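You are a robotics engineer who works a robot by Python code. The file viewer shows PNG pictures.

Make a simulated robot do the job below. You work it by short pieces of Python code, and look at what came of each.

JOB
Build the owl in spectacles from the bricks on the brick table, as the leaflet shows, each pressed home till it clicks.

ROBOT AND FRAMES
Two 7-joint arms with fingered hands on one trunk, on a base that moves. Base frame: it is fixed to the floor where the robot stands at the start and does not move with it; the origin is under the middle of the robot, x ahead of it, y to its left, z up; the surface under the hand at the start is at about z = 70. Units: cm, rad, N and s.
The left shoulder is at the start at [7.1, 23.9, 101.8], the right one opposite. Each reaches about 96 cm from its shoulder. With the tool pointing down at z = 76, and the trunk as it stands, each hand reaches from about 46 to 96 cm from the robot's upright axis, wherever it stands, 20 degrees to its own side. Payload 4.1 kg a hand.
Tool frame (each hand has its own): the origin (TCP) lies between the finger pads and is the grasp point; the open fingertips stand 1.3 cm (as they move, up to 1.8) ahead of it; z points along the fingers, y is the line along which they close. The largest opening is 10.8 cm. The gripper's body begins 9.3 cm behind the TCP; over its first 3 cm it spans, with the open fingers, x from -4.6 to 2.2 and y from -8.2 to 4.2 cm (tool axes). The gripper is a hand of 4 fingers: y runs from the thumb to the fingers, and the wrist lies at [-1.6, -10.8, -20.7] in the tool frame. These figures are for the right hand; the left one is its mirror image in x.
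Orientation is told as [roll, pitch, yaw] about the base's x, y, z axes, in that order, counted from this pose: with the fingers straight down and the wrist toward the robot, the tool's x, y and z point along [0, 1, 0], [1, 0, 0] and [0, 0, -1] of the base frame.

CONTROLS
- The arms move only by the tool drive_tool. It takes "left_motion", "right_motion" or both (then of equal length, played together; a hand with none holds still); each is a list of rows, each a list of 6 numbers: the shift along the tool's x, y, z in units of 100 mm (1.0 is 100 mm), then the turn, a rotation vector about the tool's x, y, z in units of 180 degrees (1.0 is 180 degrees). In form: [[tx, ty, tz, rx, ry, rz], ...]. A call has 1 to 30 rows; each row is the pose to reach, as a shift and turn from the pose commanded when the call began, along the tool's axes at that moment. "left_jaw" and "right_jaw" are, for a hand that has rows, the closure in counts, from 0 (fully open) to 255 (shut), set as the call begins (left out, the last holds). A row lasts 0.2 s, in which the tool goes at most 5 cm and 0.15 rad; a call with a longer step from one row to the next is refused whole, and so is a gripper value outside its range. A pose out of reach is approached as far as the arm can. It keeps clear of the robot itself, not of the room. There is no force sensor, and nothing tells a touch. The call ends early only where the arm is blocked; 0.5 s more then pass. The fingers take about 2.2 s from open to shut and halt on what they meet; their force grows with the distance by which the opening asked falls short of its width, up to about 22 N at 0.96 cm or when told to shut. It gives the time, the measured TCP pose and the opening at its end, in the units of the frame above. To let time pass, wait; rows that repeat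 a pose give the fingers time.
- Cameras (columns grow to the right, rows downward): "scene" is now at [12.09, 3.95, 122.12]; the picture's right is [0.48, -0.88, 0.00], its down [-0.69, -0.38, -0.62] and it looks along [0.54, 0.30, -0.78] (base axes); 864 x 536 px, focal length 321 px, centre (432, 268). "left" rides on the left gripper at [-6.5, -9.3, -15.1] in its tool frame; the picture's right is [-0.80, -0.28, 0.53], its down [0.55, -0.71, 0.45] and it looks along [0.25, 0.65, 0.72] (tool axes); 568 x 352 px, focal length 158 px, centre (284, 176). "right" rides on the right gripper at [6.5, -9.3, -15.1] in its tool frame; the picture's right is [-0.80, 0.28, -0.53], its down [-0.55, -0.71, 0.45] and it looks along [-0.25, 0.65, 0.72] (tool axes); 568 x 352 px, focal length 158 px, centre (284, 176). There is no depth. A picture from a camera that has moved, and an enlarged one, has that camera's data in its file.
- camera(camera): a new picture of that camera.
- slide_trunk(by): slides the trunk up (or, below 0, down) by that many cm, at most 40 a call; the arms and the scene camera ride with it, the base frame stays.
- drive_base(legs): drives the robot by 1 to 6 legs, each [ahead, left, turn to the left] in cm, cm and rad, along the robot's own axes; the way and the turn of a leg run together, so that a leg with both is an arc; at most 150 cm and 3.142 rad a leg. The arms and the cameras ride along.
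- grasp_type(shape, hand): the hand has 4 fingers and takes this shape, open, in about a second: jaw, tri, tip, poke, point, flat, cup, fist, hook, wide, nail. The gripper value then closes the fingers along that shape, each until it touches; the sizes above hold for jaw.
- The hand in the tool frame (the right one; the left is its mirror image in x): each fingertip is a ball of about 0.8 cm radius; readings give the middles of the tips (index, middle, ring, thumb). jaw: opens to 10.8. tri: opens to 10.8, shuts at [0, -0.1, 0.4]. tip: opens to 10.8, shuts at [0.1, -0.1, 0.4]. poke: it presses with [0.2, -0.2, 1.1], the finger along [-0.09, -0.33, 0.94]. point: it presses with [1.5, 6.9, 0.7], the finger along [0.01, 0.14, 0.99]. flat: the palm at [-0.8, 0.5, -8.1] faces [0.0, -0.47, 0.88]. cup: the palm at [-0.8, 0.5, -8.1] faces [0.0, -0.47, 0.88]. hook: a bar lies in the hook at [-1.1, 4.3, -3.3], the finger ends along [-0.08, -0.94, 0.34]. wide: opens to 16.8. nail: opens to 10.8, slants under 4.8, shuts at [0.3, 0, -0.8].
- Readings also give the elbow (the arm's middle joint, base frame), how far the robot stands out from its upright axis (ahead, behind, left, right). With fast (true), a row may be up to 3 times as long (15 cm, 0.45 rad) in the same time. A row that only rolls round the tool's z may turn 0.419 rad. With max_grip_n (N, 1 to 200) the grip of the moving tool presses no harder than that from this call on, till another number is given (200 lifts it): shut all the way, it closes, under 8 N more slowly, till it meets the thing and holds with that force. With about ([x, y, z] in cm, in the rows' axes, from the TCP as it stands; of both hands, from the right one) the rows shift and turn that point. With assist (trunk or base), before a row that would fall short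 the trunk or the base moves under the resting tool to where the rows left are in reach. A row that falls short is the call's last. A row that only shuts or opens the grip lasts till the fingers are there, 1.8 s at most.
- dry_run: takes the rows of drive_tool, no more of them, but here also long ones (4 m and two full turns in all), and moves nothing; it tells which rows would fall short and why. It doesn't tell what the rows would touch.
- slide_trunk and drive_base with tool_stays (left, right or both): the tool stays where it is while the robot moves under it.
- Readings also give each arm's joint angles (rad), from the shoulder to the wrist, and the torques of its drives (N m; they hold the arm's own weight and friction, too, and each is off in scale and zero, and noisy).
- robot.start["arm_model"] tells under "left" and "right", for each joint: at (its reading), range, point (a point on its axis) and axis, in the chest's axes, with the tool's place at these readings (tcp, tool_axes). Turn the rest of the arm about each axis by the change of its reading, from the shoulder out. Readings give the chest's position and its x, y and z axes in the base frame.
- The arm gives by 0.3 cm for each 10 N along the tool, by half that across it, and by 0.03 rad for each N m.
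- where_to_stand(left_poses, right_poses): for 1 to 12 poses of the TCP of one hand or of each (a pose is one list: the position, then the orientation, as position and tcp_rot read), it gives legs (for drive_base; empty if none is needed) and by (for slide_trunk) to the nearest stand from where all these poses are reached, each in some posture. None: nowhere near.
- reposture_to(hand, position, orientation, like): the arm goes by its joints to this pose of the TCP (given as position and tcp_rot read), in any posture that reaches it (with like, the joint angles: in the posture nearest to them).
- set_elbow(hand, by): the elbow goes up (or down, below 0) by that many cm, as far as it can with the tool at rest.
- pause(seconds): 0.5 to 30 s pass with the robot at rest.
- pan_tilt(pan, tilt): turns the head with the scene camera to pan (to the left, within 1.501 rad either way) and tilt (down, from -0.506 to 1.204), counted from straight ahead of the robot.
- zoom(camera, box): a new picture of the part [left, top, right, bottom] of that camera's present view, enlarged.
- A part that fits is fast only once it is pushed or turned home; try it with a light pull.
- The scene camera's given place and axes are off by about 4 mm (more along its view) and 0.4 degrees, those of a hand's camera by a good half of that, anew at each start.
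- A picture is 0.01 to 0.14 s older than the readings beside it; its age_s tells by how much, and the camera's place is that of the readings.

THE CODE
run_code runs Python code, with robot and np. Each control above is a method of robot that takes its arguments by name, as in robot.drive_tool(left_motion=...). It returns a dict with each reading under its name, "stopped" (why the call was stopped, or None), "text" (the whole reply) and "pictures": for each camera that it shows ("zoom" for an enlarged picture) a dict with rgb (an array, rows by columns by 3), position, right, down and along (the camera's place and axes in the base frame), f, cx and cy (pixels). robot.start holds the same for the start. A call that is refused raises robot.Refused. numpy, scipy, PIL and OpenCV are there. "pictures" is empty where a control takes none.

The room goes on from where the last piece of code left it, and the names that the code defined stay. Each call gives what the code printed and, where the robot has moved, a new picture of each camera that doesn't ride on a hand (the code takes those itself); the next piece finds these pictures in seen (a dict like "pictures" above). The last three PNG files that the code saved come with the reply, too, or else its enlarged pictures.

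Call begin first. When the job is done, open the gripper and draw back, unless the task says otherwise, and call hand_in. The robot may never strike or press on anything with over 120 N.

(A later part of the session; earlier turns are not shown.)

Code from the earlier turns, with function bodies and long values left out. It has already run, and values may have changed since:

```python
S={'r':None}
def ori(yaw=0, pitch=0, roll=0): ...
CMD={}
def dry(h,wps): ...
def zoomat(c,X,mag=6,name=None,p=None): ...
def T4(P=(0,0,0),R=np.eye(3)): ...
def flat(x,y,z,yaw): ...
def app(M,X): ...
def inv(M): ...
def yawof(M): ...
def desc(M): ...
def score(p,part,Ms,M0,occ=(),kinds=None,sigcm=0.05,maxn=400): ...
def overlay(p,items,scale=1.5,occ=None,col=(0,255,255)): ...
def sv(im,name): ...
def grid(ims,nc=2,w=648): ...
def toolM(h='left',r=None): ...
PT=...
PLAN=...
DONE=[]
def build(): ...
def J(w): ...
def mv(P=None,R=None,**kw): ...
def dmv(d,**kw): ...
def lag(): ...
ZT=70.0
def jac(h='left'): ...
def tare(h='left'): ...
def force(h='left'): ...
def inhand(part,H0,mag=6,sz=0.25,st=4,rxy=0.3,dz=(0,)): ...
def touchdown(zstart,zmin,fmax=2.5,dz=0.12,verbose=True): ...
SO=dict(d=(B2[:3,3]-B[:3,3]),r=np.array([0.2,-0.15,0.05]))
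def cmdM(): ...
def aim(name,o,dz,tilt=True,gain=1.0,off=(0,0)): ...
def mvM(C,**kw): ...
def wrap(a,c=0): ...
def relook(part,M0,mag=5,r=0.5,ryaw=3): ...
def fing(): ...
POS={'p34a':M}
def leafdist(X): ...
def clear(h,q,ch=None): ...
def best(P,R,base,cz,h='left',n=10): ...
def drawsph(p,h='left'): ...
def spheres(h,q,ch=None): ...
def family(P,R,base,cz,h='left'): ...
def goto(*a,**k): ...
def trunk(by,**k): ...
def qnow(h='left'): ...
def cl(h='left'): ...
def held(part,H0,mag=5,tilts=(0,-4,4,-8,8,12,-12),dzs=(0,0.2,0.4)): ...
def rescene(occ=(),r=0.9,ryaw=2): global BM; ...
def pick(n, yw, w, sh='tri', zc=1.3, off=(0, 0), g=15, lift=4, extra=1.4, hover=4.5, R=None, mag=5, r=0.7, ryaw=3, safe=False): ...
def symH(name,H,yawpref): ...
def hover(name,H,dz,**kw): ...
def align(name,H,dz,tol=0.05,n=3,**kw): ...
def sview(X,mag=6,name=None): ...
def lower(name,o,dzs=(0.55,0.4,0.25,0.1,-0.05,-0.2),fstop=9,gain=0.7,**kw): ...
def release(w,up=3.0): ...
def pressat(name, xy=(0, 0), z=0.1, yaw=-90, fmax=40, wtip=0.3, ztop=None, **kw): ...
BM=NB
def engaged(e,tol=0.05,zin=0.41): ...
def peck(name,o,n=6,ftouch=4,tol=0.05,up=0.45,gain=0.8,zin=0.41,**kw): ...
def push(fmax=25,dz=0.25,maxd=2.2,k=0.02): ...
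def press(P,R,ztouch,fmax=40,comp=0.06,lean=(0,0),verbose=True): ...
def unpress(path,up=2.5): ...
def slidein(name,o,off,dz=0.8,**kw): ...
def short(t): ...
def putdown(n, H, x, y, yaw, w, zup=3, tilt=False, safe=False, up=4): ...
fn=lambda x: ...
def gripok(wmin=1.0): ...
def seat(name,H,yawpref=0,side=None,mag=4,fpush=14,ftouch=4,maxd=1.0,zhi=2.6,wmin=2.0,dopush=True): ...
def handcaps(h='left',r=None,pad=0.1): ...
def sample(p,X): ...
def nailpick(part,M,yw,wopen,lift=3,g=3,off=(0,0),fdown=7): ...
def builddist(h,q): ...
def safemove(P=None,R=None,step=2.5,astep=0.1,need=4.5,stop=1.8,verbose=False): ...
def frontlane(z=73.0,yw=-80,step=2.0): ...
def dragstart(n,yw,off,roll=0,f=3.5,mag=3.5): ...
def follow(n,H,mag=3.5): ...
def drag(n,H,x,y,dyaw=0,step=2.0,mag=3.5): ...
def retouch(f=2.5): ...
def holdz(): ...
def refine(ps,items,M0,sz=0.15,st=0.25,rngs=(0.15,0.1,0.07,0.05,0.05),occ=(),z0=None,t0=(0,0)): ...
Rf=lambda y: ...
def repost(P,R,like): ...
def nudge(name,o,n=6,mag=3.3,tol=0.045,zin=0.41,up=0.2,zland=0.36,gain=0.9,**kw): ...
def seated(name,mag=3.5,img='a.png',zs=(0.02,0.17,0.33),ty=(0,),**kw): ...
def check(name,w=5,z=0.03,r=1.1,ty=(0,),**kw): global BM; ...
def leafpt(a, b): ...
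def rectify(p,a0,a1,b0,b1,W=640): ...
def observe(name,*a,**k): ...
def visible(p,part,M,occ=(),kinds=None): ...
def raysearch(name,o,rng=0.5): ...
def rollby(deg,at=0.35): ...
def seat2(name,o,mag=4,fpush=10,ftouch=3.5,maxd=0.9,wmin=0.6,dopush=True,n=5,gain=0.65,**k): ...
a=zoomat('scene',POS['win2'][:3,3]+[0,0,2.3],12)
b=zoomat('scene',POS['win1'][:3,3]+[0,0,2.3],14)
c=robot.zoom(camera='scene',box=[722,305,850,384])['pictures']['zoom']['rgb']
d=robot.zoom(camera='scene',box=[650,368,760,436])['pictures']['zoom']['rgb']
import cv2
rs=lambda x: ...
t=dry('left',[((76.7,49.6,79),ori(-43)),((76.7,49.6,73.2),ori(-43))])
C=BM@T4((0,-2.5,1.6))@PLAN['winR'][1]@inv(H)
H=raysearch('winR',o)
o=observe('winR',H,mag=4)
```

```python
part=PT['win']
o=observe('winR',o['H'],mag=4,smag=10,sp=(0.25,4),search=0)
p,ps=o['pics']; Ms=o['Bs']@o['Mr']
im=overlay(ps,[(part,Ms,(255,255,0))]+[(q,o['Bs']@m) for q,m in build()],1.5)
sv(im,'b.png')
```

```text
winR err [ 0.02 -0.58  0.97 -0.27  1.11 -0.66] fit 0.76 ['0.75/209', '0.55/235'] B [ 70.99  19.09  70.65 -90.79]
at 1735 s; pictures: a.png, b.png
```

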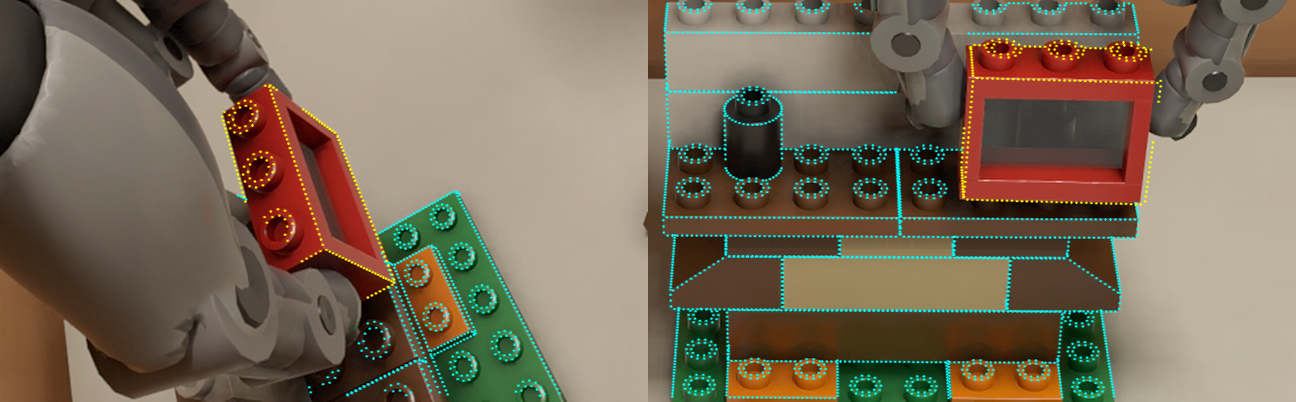

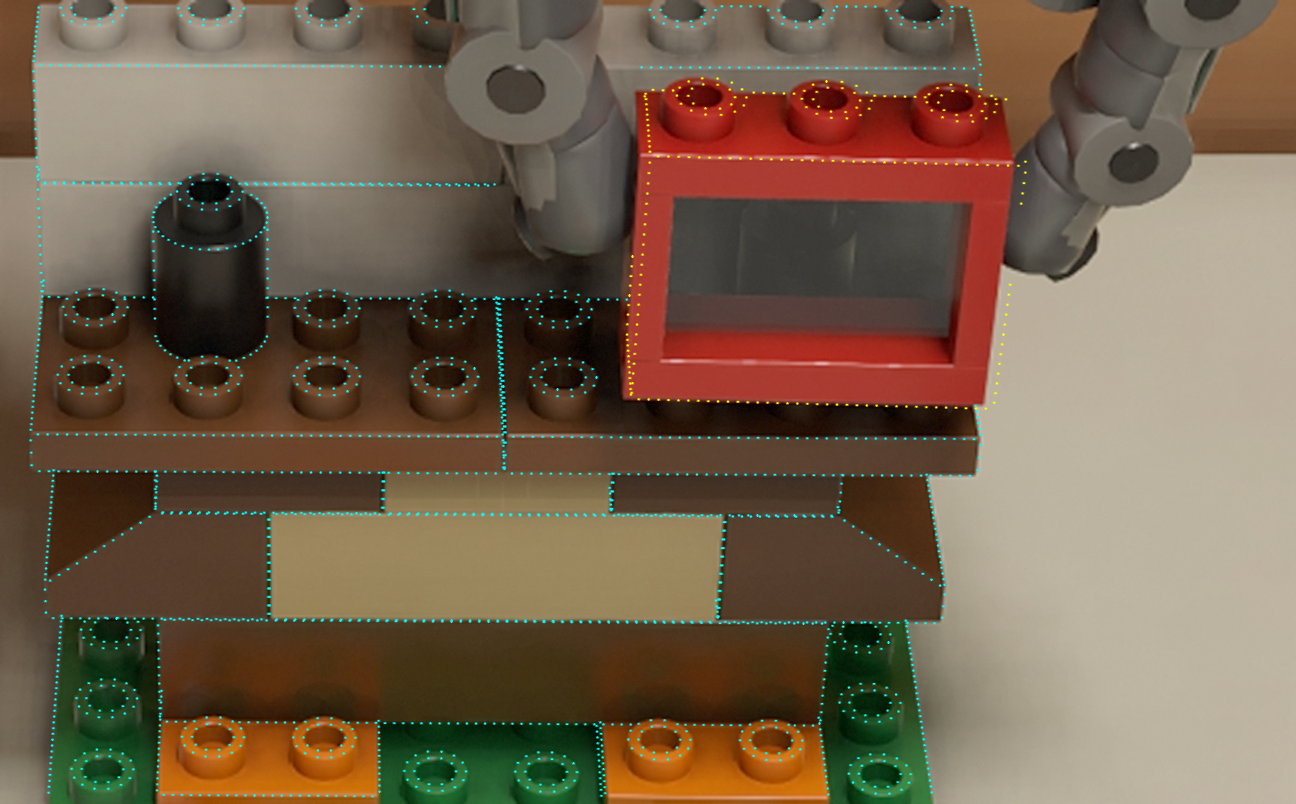

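```python
def jsearch(name,o,rng=0.3,st=0.06,sig=0.05):
    part=PT[PLAN[name][0]]; g=np.arange(-rng,rng+.001,st); D=np.array([(a,b,c) for a in g for b in g for c in g]); tot=0
    for pic,Bq in zip(o['pics'],(o['B'],o['Bs'])):
        tot=tot+score(pic,part,[Bq@T4(d)@o['Mr'] for d in D],Bq@o['Mr'],[(q,Bq@m) for q,m in build()],sigcm=sig,maxn=200)
    d=D[np.argmax(tot)]; print('joint search',d.round(2),round(tot.max(),2)); return inv(o['tool'])@o['B']@T4(d)@o['Mr']
H=jsearch('winR',o); o=observe('winR',H,mag=4,smag=8,search=0); print(desc(o['H']))
H=jsearch('winR',o); o=observe('winR',H,mag=4,smag=8,search=0); print(desc(o['H']))
```

```text
joint search [-0.12 -0.06  0.06] 1.16
winR err [-0.1  -0.63  1.04  0.54  0.71 -0.31] fit 0.78 ['0.62/223', '0.93/239'] B [ 70.98  19.1   70.7  -90.77]
pos [ 0.031 -0.438  2.807] rpy [-179.33   -0.08   90.72]
joint search [0.   0.   0.06] 1.25
winR err [-0.1  -0.63  1.04  0.4   0.79 -0.24] fit 0.77 ['0.66/223', '0.94/240'] B [ 70.97  19.11  70.74 -90.77]
pos [ 0.021 -0.446  2.767] rpy [-179.47   -0.18   90.66]
at 1735 s; pictures: a.png
```

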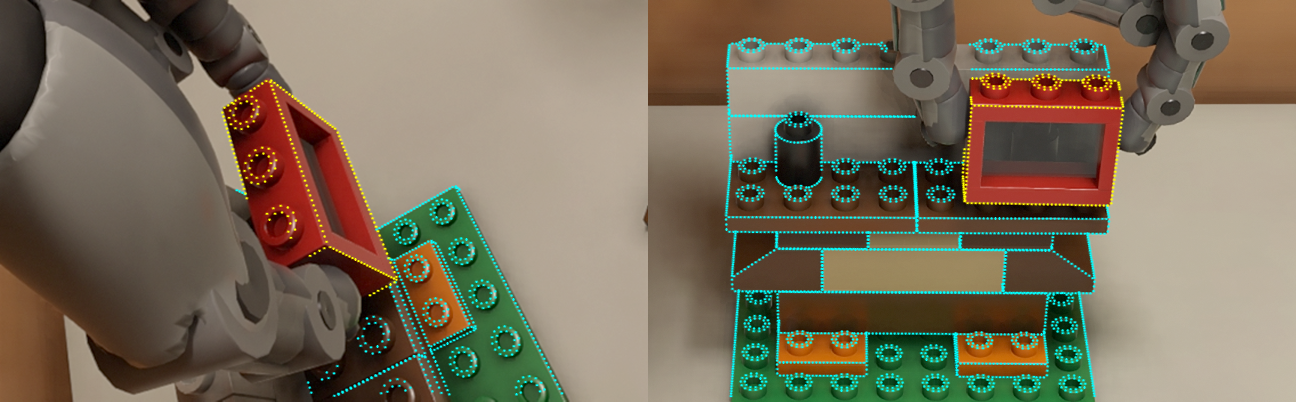

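```python
_observe1=observe
def observe(name,H=None,M=None,js=True,**k):
    if not js or not k.get('scene',True): return _observe1(name,H=H,M=M,**k)
    k=dict(k); q=k.pop('quiet',False); k['search']=0
    o=_observe1(name,H=H,M=M,quiet=True,**k)
    part=PT[PLAN[name][0]]; g=np.arange(-0.3,0.301,0.06); D=np.array([(a,b,c) for a in g for b in g for c in g]); tot=0
    for pic,Bq in zip(o['pics'],(o['B'],o['Bs'])):
        tot=tot+score(pic,part,[Bq@T4(d)@o['Mr'] for d in D],Bq@o['Mr'],[(q_,Bq@m) for q_,m in build()],sigcm=0.05,maxn=160)
    d=D[np.argmax(tot)]; d=d if np.abs(d).max()>0.07 else d*0
    if d.any() and not q: print('  (joint search moved',d.round(2),')')
    return _observe1(name,M=T4(d)@o['Mr'],quiet=q,**k)
kw=dict(smag=8)
mvM(aim('winR',o,0.85,off=(0,-0.15)),step=0.5,hold=1); o=observe('winR',o['H'],mag=4,**kw)
o=seat2('winR',o,fpush=8,maxd=0.6,wmin=3.5,**kw); print(o['ok'],cl())
```

```text
winR err [-0.05 -0.08  1.02 -0.76  0.38  0.25] fit 0.75 ['0.78/217', '0.54/240'] B [ 70.96  18.95  70.72 -90.71]
winR err [ 0.02 -0.02  0.88  0.74 -0.9  -0.26] fit 0.78 ['0.71/226', '0.94/240'] B [ 70.92  19.06  70.67 -90.76]
lower 0.40:1(0,0) 0.25:4(-0,-0) w 4.24 idx [0.02 2.42 0.39] th [ 0.32 -3.35  0.23]
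winR err [-0.02 -0.02  0.36 -0.21 -1.02 -0.17] fit 0.79 ['0.70/226', '0.91/241'] B [ 71.03  19.07  70.7  -90.77]
push -0.2/-0.02/6(-0,-0) -0.4/-0.15/7(0,-0) -0.6/-0.33/8(0,0) w 4.18 idx [0.02 2.42 0.39] th [ 0.32 -3.35  0.23]
winR err [-0.01 -0.01  0.28  1.15 -0.43 -0.39] fit 0.77 ['0.69/223', '0.90/241'] B [ 70.92  18.98  70.69 -90.77]
True {'leaf': (np.float64(11.0), 'hand'), 'wall': np.float64(10.0), 'table': np.float64(11.4)}
at 1741 s; pictures: scene, a.png
```

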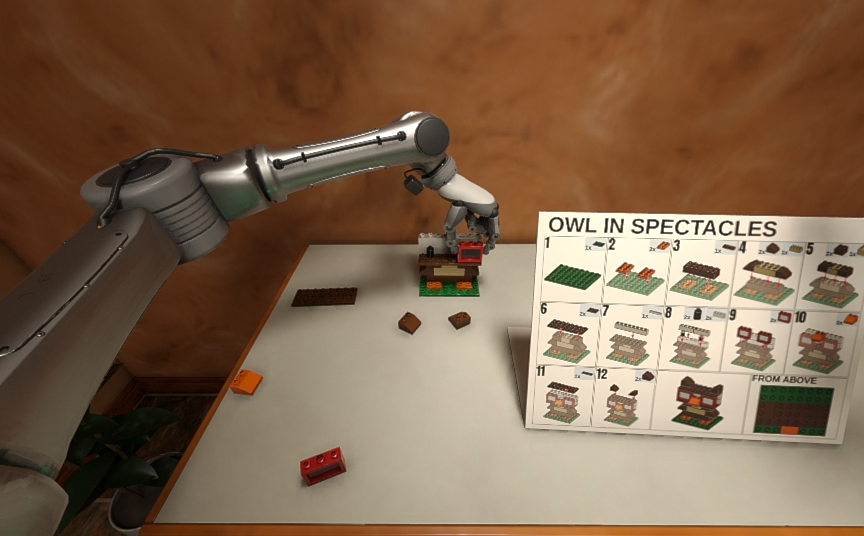

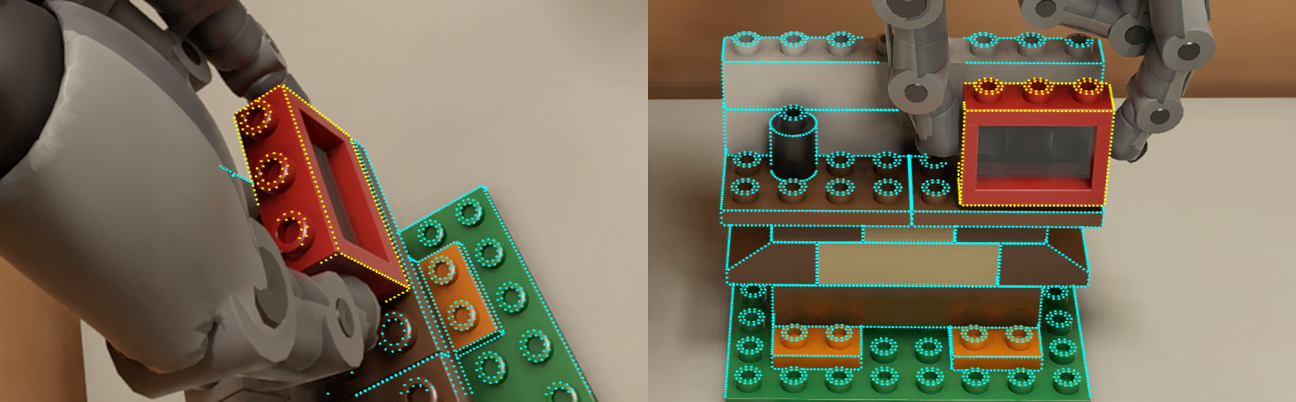

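```python
mv(jaw=255,max_grip_n=13,hold=3); print(fing(),force().round(1))
push(15,dz=0.18,maxd=0.9)
o=observe('winR',M=T4((0,0,0.15))@PLAN['winR'][1],mag=4,sp=(0.25,2),**kw)
```

```text
w 4.12 idx [-0.04  2.38  0.36] th [ 0.32 -3.35  0.23] [ 0.4 -0.2  5.2]
push -0.2/0.26/9(0,-0) -0.4/-0.01/9(-0,-0) -0.5/-0.05/11(-3,0) -0.7/-0.11/14(-1,-0) -0.9/-0.22/16(1,-1) w 4.22 idx [-0.03  2.41  0.4 ] th [ 0.31 -3.21  0.23]
winR err [-0.02 -0.02  0.03  0.06  0.44  0.15] fit 0.78 ['0.74/216', '0.65/239'] B [ 70.76  19.22  70.7  -90.64]
at 1746 s; pictures: scene, a.png
```

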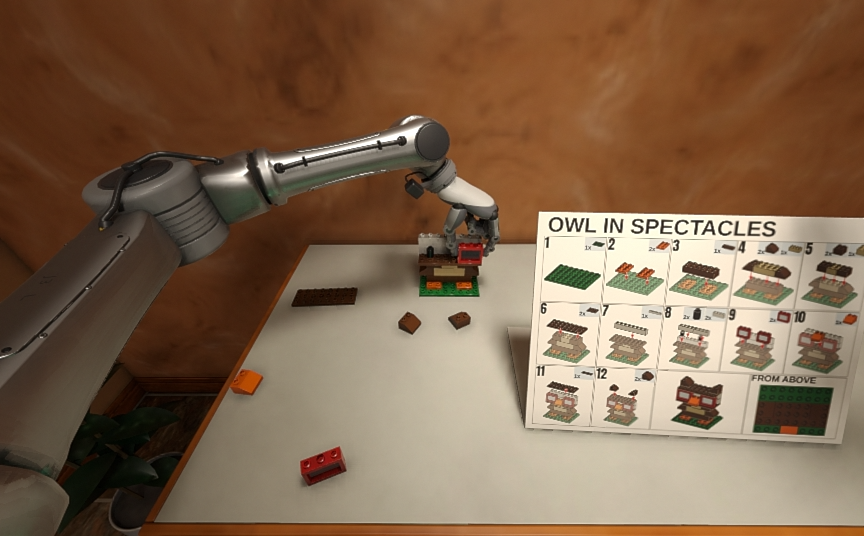

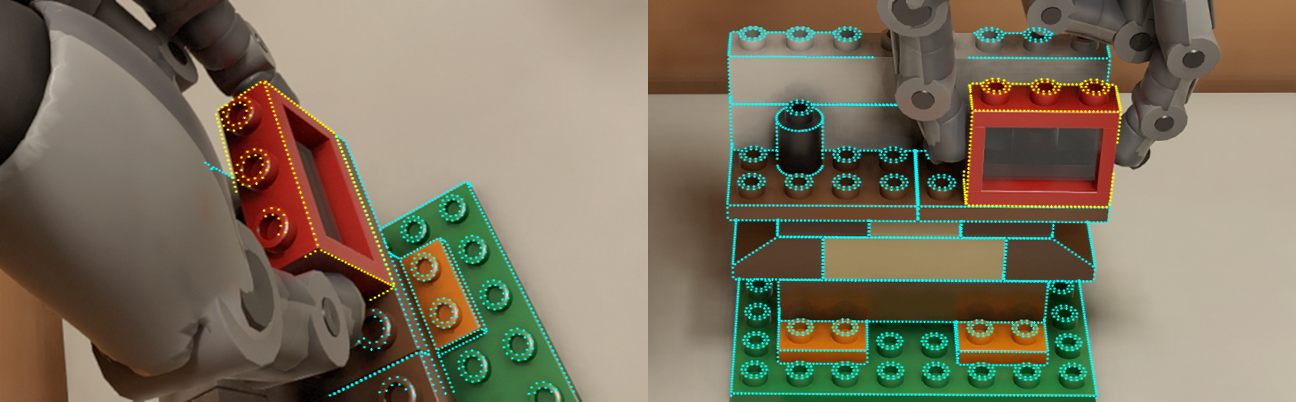

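```python
release(6.0,up=4.2)
o=observe('winR',M=o['Mr'],mag=4,sp=(0.2,3),**kw)
pressat('winR',(0,0),z=0.02,yaw=-90,fmax=24,wtip=1.5)
o=check('winR',mag=4,w=6.5,**kw)
```

```text
winR err [-0.    0.01  0.01  0.87  0.15 -0.24] fit 0.79 ['0.70/265', '0.89/269'] B [ 71.11  19.09  70.62 -91.18]
press -0.3/0.15/9(-1,0) -0.9/0.07/23(-3,-1)
winR err [ 0.01  0.02  0.02  0.98  0.06 -0.19] fit 0.78 ['0.70/288', '0.85/269'] B [ 71.13  19.12  70.74 -91.26]
at 1759 s; pictures: scene, a.png
```

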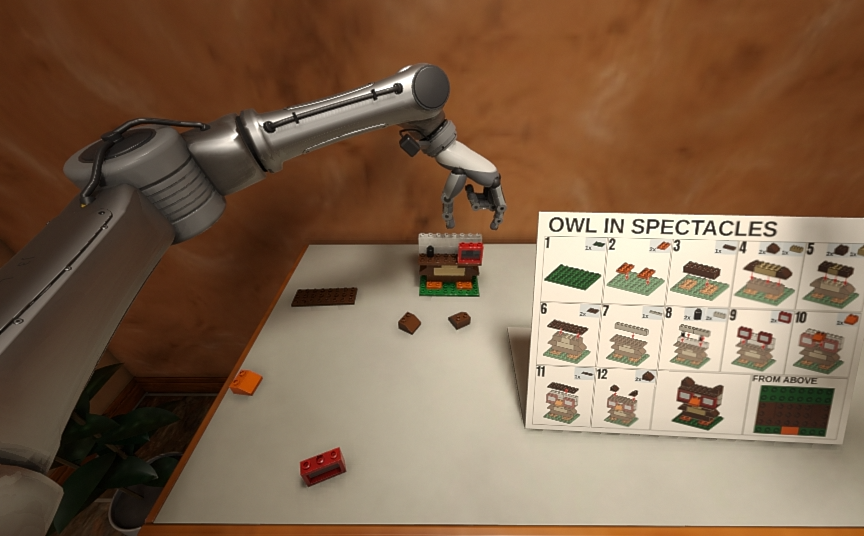

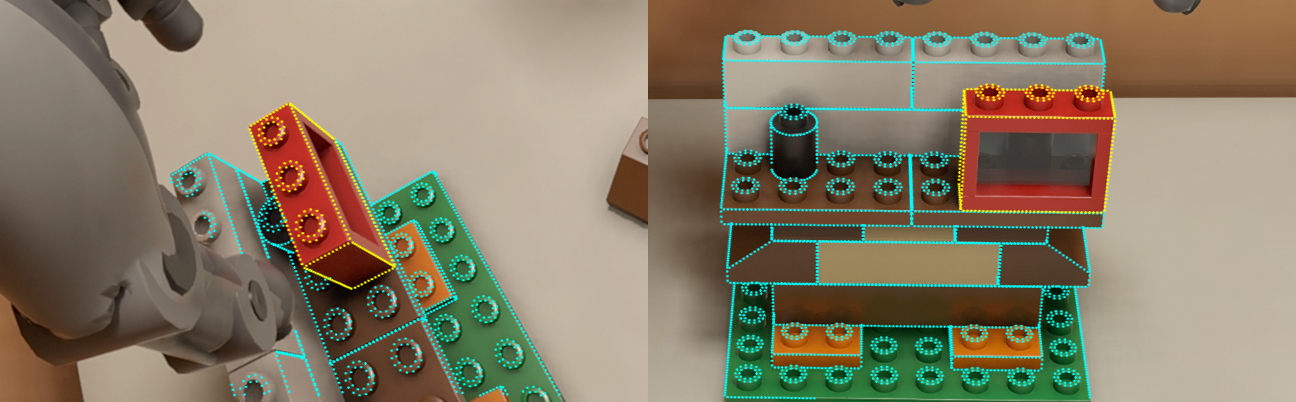

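```python
DONE.append('winR')
safemove((64,32,88),ori(-45),need=3); safemove((60,45,82),ori(-10),need=3)
goto(-11,22.1); print(CMD['left'][0],cl())
t=dry('left',[((45.6,52.1,76),ori(-6.5)),((45.6,52.1,71.3),ori(-6.5))]); print(t[:200])
if 'every row' in t:
    H=pick('beak',-6.5,3.18,sh='tip',zc=1.05,off=(0,0.5),g=6,lift=1.5,extra=1.6,mag=5,r=0.9)
    print(cl(),qnow().round(2))
```

```text
safemove ok: least leaflet 11.7 wall 11.0 q [ 1.65  1.14 -1.31  2.07  1.52 -0.98  0.6 ]
safemove ok: least leaflet 23.1 wall 19.5 q [ 1.5   1.41 -1.41  2.37  1.08 -1.12  1.28]
base T [-11.019  22.233  -0.004]
[47.48  44.534 81.75 ] {'leaf': (np.float64(31.9), 'hand'), 'wall': np.float64(35.9), 'table': np.float64(12.8)}
every row is in reach
left fingertips at the last pose, as now bent (base frame): [[31.2, 64.3, 71.0], [26.8, 64.3, 76.5], [26.0, 66.0, 77.4], [23.3, 63.1, 71.1]]
found pos [45.485 51.948 69.961] rpy [-0.01  0.01 -6.81] 0.86 {'leaf': (np.float64(38.1), 'hand'), 'wall': np.float64(37.8), 'table': np.float64(7.0)}
shut w 3.02 idx [-0.07  2.18  0.36] th [ 0.06 -2.01  0.37] [ 1.  -0.1 -0.6]
H pos [-0.445  0.183  1.626] rpy [179.55  -0.19  90.69] 0.85
lifted w 3.07 idx [-0.07  2.18  0.36] th [ 0.06 -2.01  0.37] H pos [-0.445  0.152  1.609] rpy [179.63  -0.93  90.55] 0.87
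{'leaf': (np.float64(37.1), 'hand'), 'wall': np.float64(37.8), 'table': np.float64(4.0)} [ 1.26  1.54 -1.5   2.38  0.8  -0.95  1.32]
at 1781 s; pictures: scene, a.png
```

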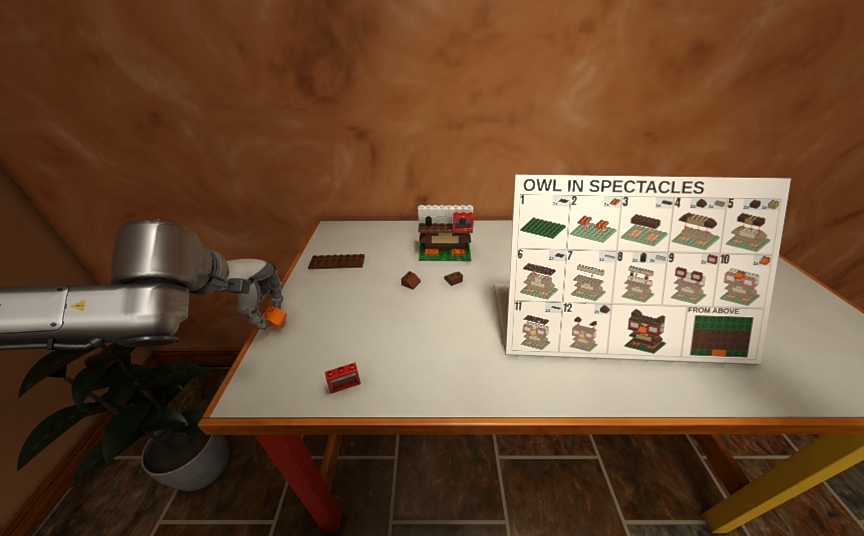

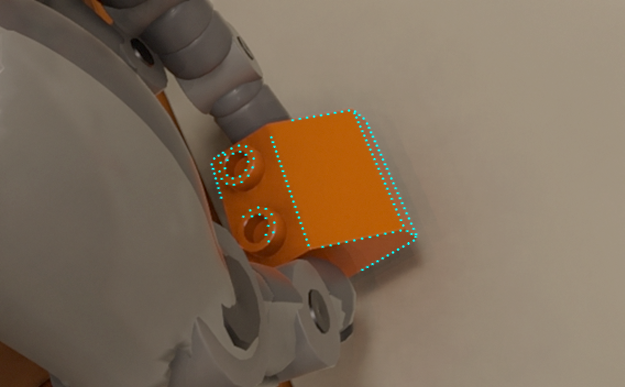

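```python
mv((50,43,73.2),ori(-45),step=1.5,astep=0.1); gripok(2.3)
putdown('beak',H,53,36,-90,5.0,zup=1.6,up=3.5); print(cl(),qnow().round(2))
```

```text
put beak pos [52.947 36.176 69.967] rpy [ -0.01   0.03 -90.66] 0.88
{'leaf': (np.float64(22.2), 'hand'), 'wall': np.float64(26.0), 'table': np.float64(5.8)} [ 1.47  1.05 -1.35  1.73  2.11 -0.96 -0.74]
at 1794 s; pictures: scene, b.png
```

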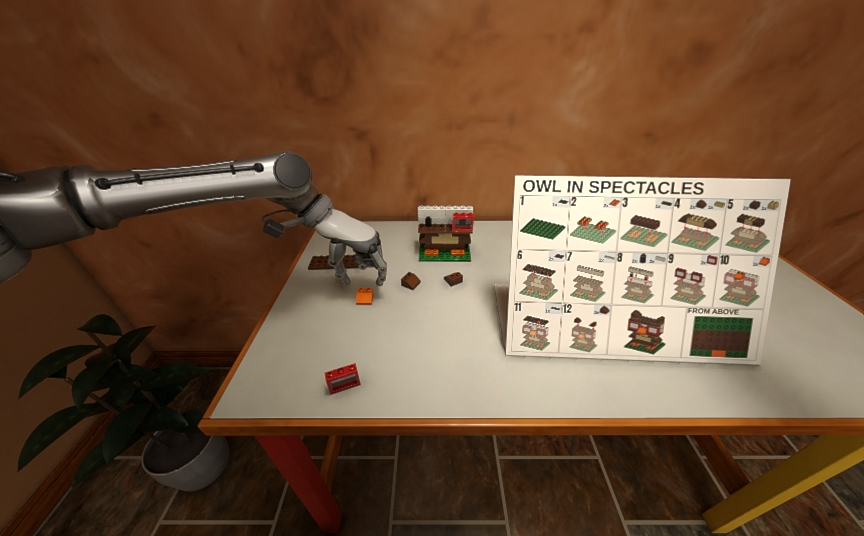

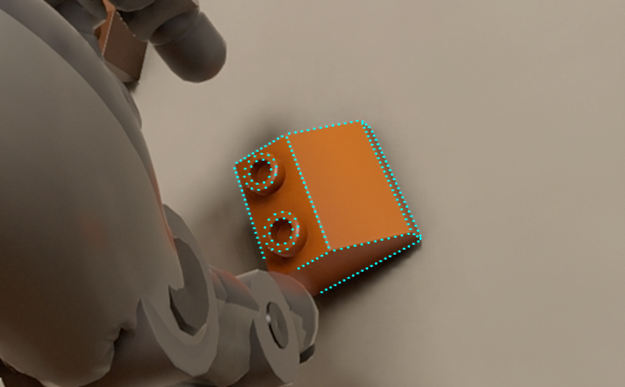

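```python
part=PT['sl']
def tipsT(): return app(toolM(),np.array(S['r']['left_fingertips'])[[0,3]])
def nosepick(yoff=-1.1,roll=18,g=6,up=0.06):
    M=POS['beak']; R=ori(yawof(M),0,roll); c=app(M,(0,yoff,0))-0.35*R[:,2]
    mv((c[0],c[1],74.0),R,jaw=J(4.4),step=1.5,hold=2,max_grip_n=g)
    M,info,p=relook(part,M,mag=5,r=0.4); e=lag(); c=app(M,(0,yoff,0))-0.35*R[:,2]; R=ori(yawof(M),0,roll); print('found',desc(M),round(info['good'],2))
    mv((c[0]-0.5*e[0],c[1]-0.5*e[1],72.3),R,step=1.0,hold=1)
    z=touchdown(71.45,70.6,fmax=2.0,dz=0.08,verbose=False); print('touch at',round(z,2),force().round(1))
    M,info,p=relook(part,M,mag=5,r=0.3); print('tips in beak frame',app(inv(M),tipsT()).round(2),'H',desc(inv(toolM())@M))
    dmv((0,0,up)); mv(jaw=255,hold=4,max_grip_n=g); print('shut',fing(),force().round(1))
    H,Mw,p,info=inhand(part,inv(toolM())@M,mag=5,sz=0.08,st=2); print('H',desc(H),round(info['good'],2),'tips',app(inv(H),np.array(S['r']['left_fingertips'])[[0,3]]).round(2))
    return H
H=nosepick()
dmv((0,0,0.8),step=0.4); H,Mw,p,info=held(part,H,5,tilts=(0,-4,4,-8,8,-12,12,16,-16),dzs=(0,)); print('lifted',fing(),'H',desc(H),'world',desc(Mw),round(info['good'],2))
ps=sview(Mw[:3,3]+SO['d']+[0,0,1],10)
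sv(grid([overlay(p,[(part,Mw)],1.1),overlay(ps,[(part,T4(SO['d'])@Mw)],0.72)]),'a.png')
```

```text
found pos [52.953 36.039 69.977] rpy [ -0.01   0.03 -90.69] 0.82
touch at 71.05 [ 1.5 -0.6  3.8]
tips in beak frame [[ 2.88 -1.11  0.92]
 [-3.14 -0.85  1.29]] H pos [0.718 0.104 1.741] rpy [161.83  -0.22  89.7 ]
shut w 2.68 idx [0.   2.1  0.53] th [ 0.15 -2.1   0.32] [ 1.9 -3.   3.4]
H pos [0.663 0.117 1.577] rpy [160.96  -1.48  87.18] 0.85 tips [[ 1.92 -1.08  0.79]
 [-2.27 -0.77  1.  ]]
lifted w 2.65 idx [0.17 2.28 0.52] th [ 0.15 -2.1   0.32] H pos [0.612 0.045 1.526] rpy [158.47  -1.5   86.84] world pos [52.874 35.933 70.609] rpy [ -3.51   0.51 -87.4 ] 0.87
at 1803 s; pictures: scene, a.png
```

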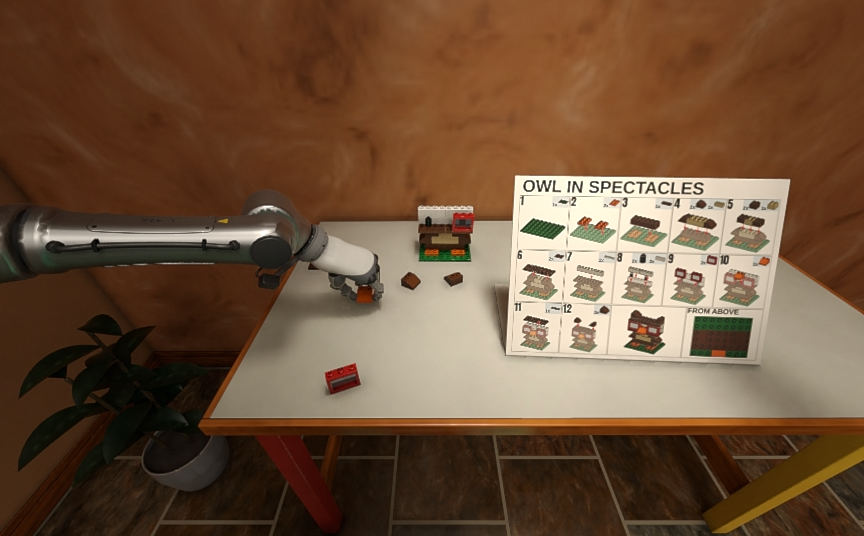

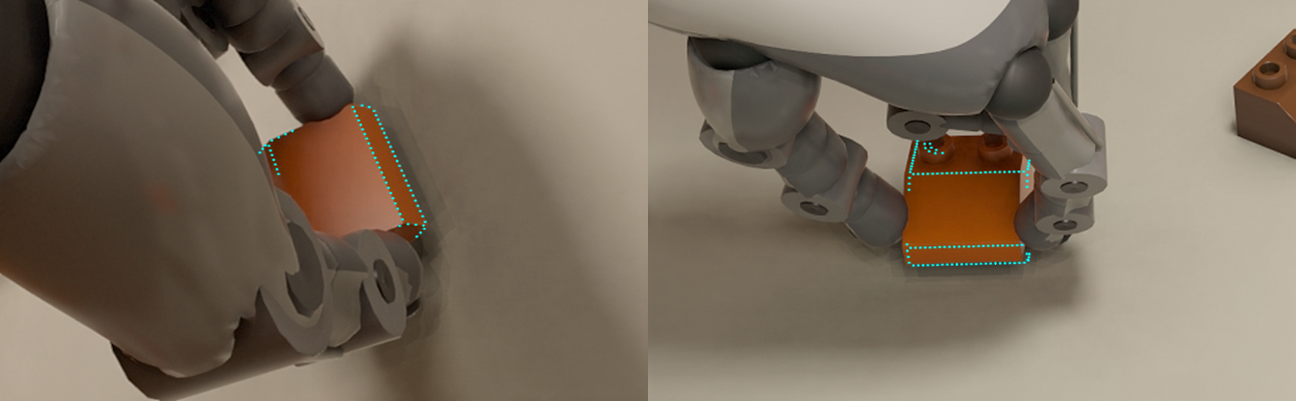

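```python
for k in range(2):
    mv(hold=25); H,Mw,p,info=held(part,H,5,tilts=(0,-3,3),dzs=(0,)); print(fing(),'H',desc(H),'world',desc(Mw),round(info['good'],2))
tare(); dmv((0,0,-0.55),step=0.3); print(force().round(1)); dmv((0,0,-0.15)); print(force().round(1))
mv(jaw=J(4.6),hold=3); dmv((0,0,2.5),step=1)
M,info,p=relook(part,flat(Mw[0,3],Mw[1,3],ZT,yawof(Mw)),mag=5,r=0.5); POS['beak']=flat(M[0,3],M[1,3],ZT,yawof(M)); print(desc(M),info['good'])
```

```text
w 2.68 idx [-0.01  2.35  0.47] th [ 0.15 -2.1   0.32] H pos [0.586 0.063 1.506] rpy [158.39  -1.86  87.34] world pos [52.852 35.944 70.58 ] rpy [ -3.58   1.   -87.76] 0.88
w 2.52 idx [-0.01  2.35  0.47] th [ 0.15 -2.1   0.32] H pos [0.573 0.017 1.475] rpy [158.54  -1.93  87.33] world pos [52.84  35.987 70.605] rpy [ -3.42   1.07 -87.73] 0.88
[ 0.3  0.  -0.2]
[ 0.3 -0.5  3.4]
pos [52.994 35.802 70.012] rpy [ -0.02   0.02 -89.38] 0.9009550518311221
at 1819 s; pictures: scene, 3085_zoom.png, 3088_zoom.png, 3094_zoom.png
```

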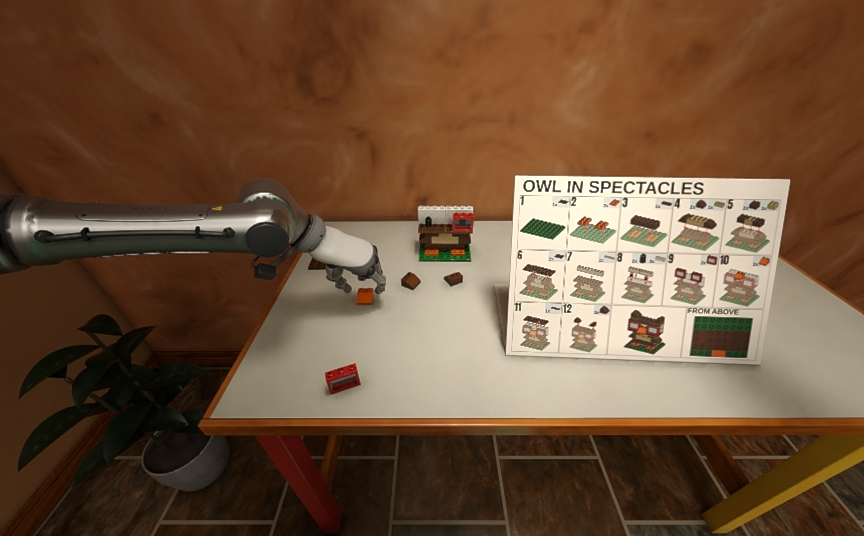

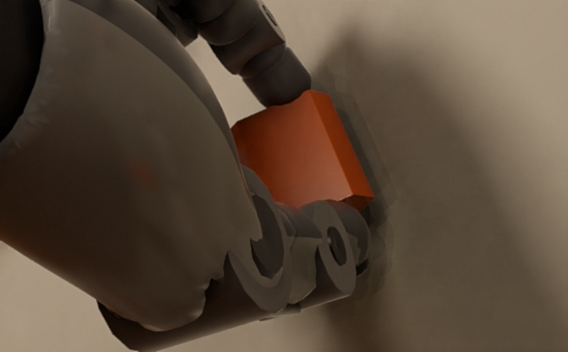

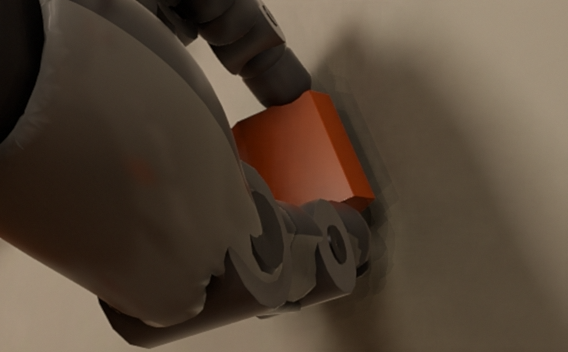

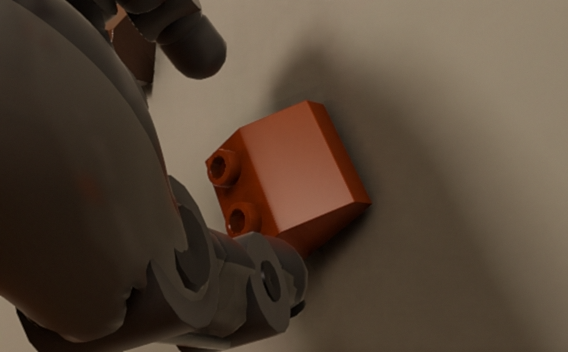

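```python
mv(np.r_[CMD['left'][0][:2],80],ori(-80),jaw=J(6.4),step=2.5)
t=dry('left',[((33.1,36.2,80),ori(-68.4)),((33.1,36.2,73.1),ori(-68.4))]); print(t[:200])
if 'every row' in t:
    safemove((33.1,36.2,80),ori(-68.4),need=3)
    H=pick('win2',-68.4,4.78,sh='tip',zc=2.9,g=6,lift=2,extra=1.6,mag=4.5,r=0.9)
    print(cl(),qnow().round(2))
```

```text
every row is in reach
left fingertips at the last pose, as now bent (base frame): [[22.7, 41.7, 72.8], [20.6, 45.7, 78.3], [21.8, 47.1, 79.2], [18.0, 48.1, 73.0]]
Traceback (most recent call last):
  File "code172", line 5, in <module>
    safemove((33.1,36.2,80),ori(-68.4),need=3)
    ~~~~~~~~^^^^^^^^^^^^^^^^^^^^^^^^^^^^^^^^^^
  File "code93", line 14, in safemove
    if c['leaf'][0]<stop or c['wall']<stop or err>0.7: raise Exception('would be too close or out of reach: %s at %s err %.1f'%(c,Pi.round(1),err))
                                                       ^^^^^^^^^^^^^^^^^^^^^^^^^^^^^^^^^^^^^^^^^^^^^^^^^^^^^^^^^^^^^^^^^^^^^^^^^^^^^^^^^^^^^^^^^^^^
Exception: would be too close or out of reach: {'leaf': (np.float64(25.1), 'hand'), 'wall': np.float64(45.6), 'table': np.float64(-8.9)} at [33.1 36.2 80. ] err 2.4
at 1825 s; pictures: scene
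```

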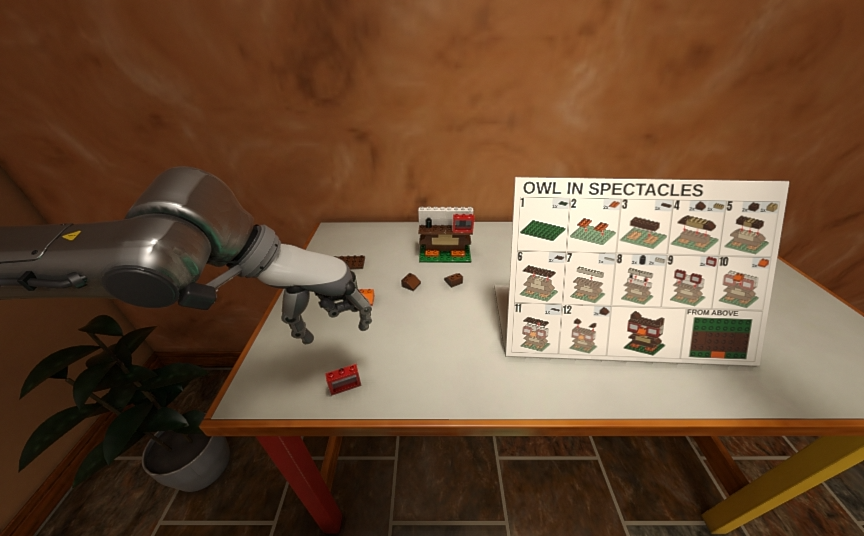

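```python
print(CMD['left'][0],qnow().round(2),cl(),lag())
print([j['range'] for j in robot.start['arm_model']['left']['joints']] if 'joints' in robot.start['arm_model']['left'] else robot.start['arm_model']['left'])
mv((40,36.2,80),step=2.5)
goto(-16,22.1); print(CMD['left'][0],qnow().round(2))
t=dry('left',[((33.1,36.2,78),ori(-68.4)),((33.1,36.2,73.1),ori(-68.4))]); print(t[:200])
```

```text
[35.436 36.186 80.   ] [ 1.29  1.4  -1.11  2.52  1.57 -0.86  0.24] {'leaf': (np.float64(25.1), 'hand'), 'wall': np.float64(46.5), 'table': np.float64(10.9)} [-0.026  0.251  0.11 ]
{'at': [0.06423, 1.43536, 0.66375, 2.23821, 1.51669, -1.70431, 0.599], 'range': [[-1.15192, 2.96706], [-0.40143, 2.56563], [-2.56563, 2.56563], [0.03491, 2.51327], [-2.86234, 2.86234], [-2.00713, 2.00713], [-3.00197, 3.00197]], 'point': [[6.66, 16.36, 0.09], [6.8, 23.72, 0.1], [7.12, 35.1, -1.41], [10.22, 61.87, -2.87], [17.77, 58.53, 4.43], [33.5, 51.33, 20.15], [36.83, 51.34, 15.77]], 'axis': [[0.001, -0.9547, -0.2975], [0.9977, -0.0191, 0.0645], [-0.0275, -0.9908, 0.1322], [0.663, -0.117, -0.7394], [-0.5705, 0.5605, -0.6003], [-0.4481, -0.825, -0.3444], [-0.6062, -0.0028, 0.7953]], 'slides': [False, False, False, False, False, False, False], 'tcp': [44.44, 49.78, -0.49], 'tool_axes': [[-0.0004, 1.0, 0.0032], [1.0, 0.0004, 0.0055], [0.0055, 0.0032, -1.0]]}
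base T [-15.62   21.788   0.   ]
[34.914 36.398 79.93 ] [ 1.31  1.34 -1.11  2.38  1.63 -0.89  0.14]
every row is in reach
left fingertips at the last pose, as now bent (base frame): [[22.9, 41.5, 72.8], [20.8, 45.4, 78.3], [21.9, 46.9, 79.2], [18.1, 47.9, 73.0]]
at 1828 s; pictures: scene
```

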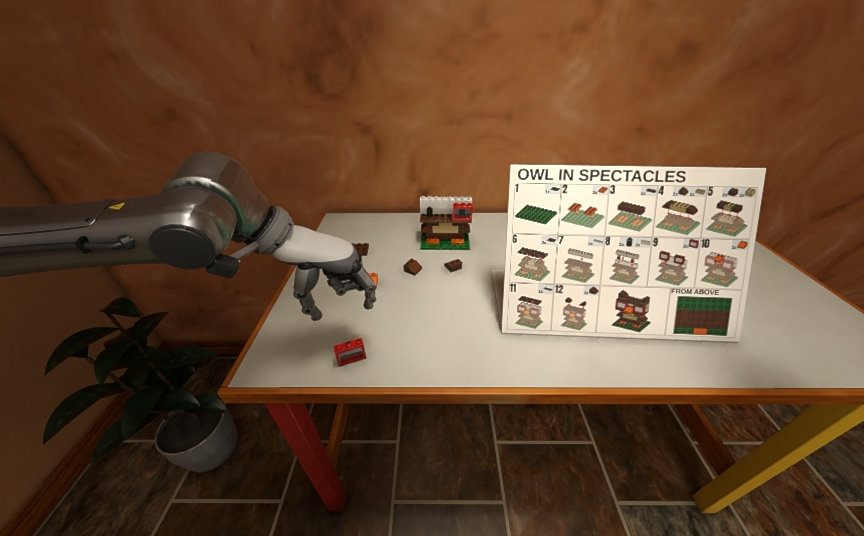

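```python
H=pick('win2',-68.4,4.78,sh='tip',zc=2.9,g=6,lift=2,extra=1.6,mag=4.5,r=0.9)
print(cl(),qnow().round(2))
```

```text
found pos [32.964 35.943 69.973] rpy [  0.03   0.02 -68.23] 0.82 {'leaf': (np.float64(25.5), 'hand'), 'wall': np.float64(49.4), 'table': np.float64(8.9)}
shut w 4.32 idx [0.06 2.7  0.45] th [ 0.27 -3.32  0.33] [ 1.6 -1.4 -2.5]
H pos [ 0.051 -0.105  3.455] rpy [179.87  -0.23  91.45] 0.84
lifted w 4.32 idx [0.06 2.7  0.45] th [ 0.27 -3.32  0.33] H pos [ 0.042 -0.126  3.466] rpy [179.74  -0.52  91.36] 0.86
{'leaf': (np.float64(24.7), 'hand'), 'wall': np.float64(49.1), 'table': np.float64(6.4)} [ 1.2   1.32 -1.16  2.45  1.42 -0.85  0.26]
at 1834 s; pictures: scene, a.png
```

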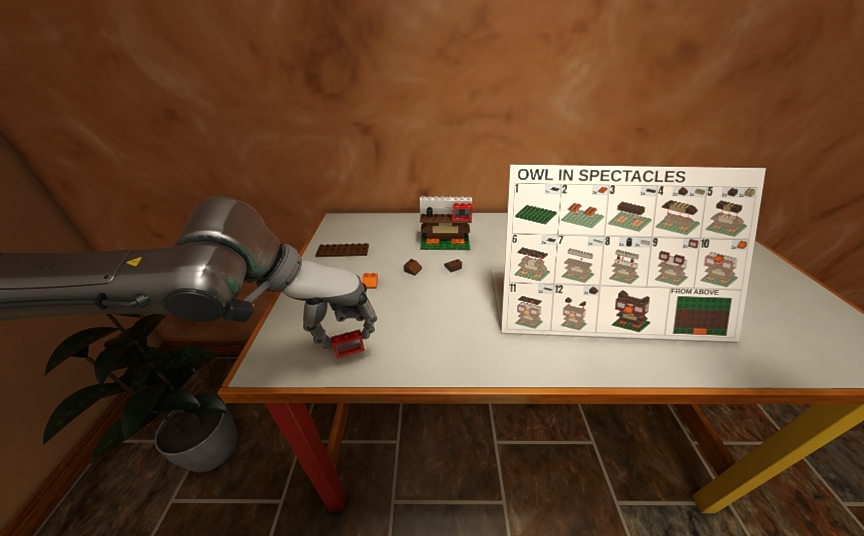

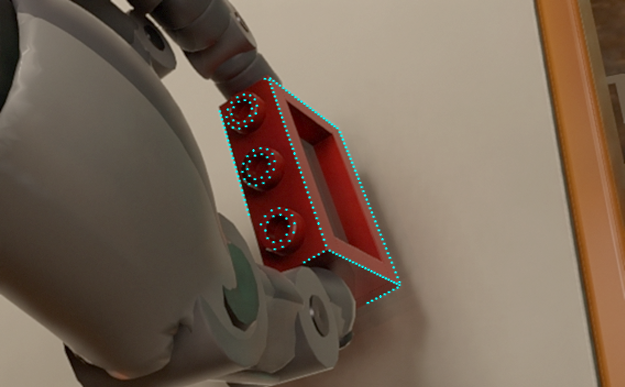

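```python
mv((42,29,77.3),ori(-88),step=1.8,astep=0.08); gripok(3.5)
goto(1.9,22.1); gripok(3.5); print(CMD['left'][0],cl())
H=symH('winL',H,-90); C=BM@T4((-0.3,-2.5,1.6))@PLAN['winL'][1]@inv(H); print(desc(C))
mv((63,26,C[2,3]),C[:3,:3],step=1.8); gripok(3.5); mvM(C,step=1.5,hold=1); gripok(3.5)
rescene(occ=[(PT['win'],toolM()@H)])
mvM(BM@T4((-0.1,-0.5,1.2))@PLAN['winL'][1]@inv(H),step=1.0,hold=1); print(cl(),fing())
o=observe('winL',H,mag=4,**kw); o=observe('winL',o['H'],mag=4,**kw); print(desc(o['H']))
```

```text
base T [ 1.541 21.942  0.007]
[59.385 29.456 77.39 ] {'leaf': (np.float64(16.2), 'hand'), 'wall': np.float64(19.1), 'table': np.float64(8.2)}
pos [66.264 23.427 82.747] rpy [179.47  -0.25   0.1 ]
build [ 71.15  18.91  70.59   0.05   0.11 -91.11] 0.58 scene off [ 0.08 -0.08  0.49] 0.78
{'leaf': (np.float64(15.1), 'hand'), 'wall': np.float64(10.4), 'table': np.float64(13.0)} w 4.25 idx [0.06 2.7  0.45] th [ 0.19 -3.18  0.28]
  (joint search moved [-0.12 -0.06  0.06] )
winL err [-0.18 -0.4   1.1   0.17 -0.07  1.15] fit 0.73 ['0.74/217', '0.89/212'] B [ 71.09  18.99  70.69 -91.24]
winL err [-0.18 -0.4   1.1   0.2  -0.1   1.16] fit 0.73 ['0.73/218', '0.83/212'] B [ 71.09  18.99  70.7  -91.24]
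pos [ 0.001 -0.235  3.219] rpy [-179.94   -0.42   90.36]
at 1841 s; pictures: scene, a.png
```

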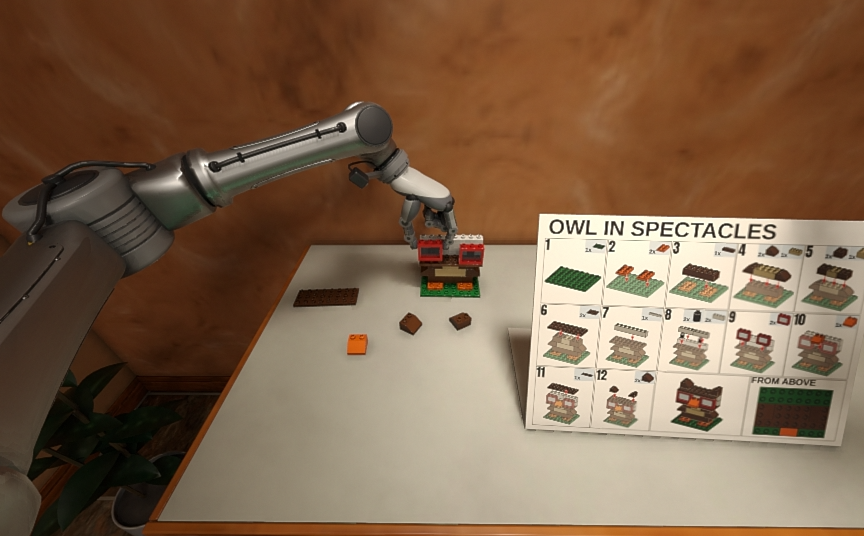

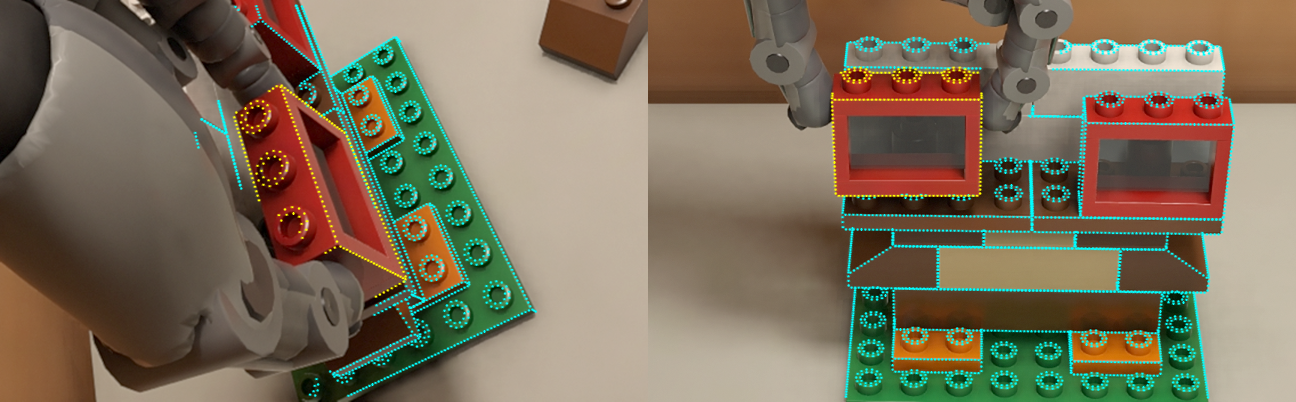

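```python
mvM(aim('winL',o,0.85,off=(0,-0.15)),step=0.5,hold=1); o=observe('winL',o['H'],mag=4,**kw)
o=seat2('winL',o,fpush=7,maxd=0.4,wmin=3.5,**kw); print(o['ok'],cl())
```

```text
winL err [-0.02 -0.1   0.89  0.23 -0.07  0.11] fit 0.74 ['0.74/217', '0.85/212'] B [ 71.09  18.95  70.69 -91.2 ]
winL err [ 0.04 -0.03  0.91  0.22  0.12  0.17] fit 0.73 ['0.77/218', '0.86/212'] B [ 71.03  19.05  70.7  -91.18]
lower 0.40:0(-0,-0) 0.25:2(0,0) 0.10:4(1,-1) w 4.29 idx [0.06 2.7  0.45] th [ 0.19 -3.18  0.28]
winL err [-0.   -0.01  0.33  0.59  0.01 -0.64] fit 0.74 ['0.80/217', '0.95/214'] B [ 70.94  18.95  70.68 -91.08]
push -0.2/-0.10/7(1,-0) -0.4/-0.39/3(0,0) w 4.09 idx [-0.03  2.46  0.46] th [ 0.23 -3.1   0.19]
winL err [-0.01 -0.    0.26  2.29  0.25 -0.64] fit 0.74 ['0.80/208', '0.93/213'] B [ 71.07  18.88  70.71 -91.09]
True {'leaf': (np.float64(15.3), 'hand'), 'wall': np.float64(9.6), 'table': np.float64(11.7)}
at 1846 s; pictures: scene, a.png
```

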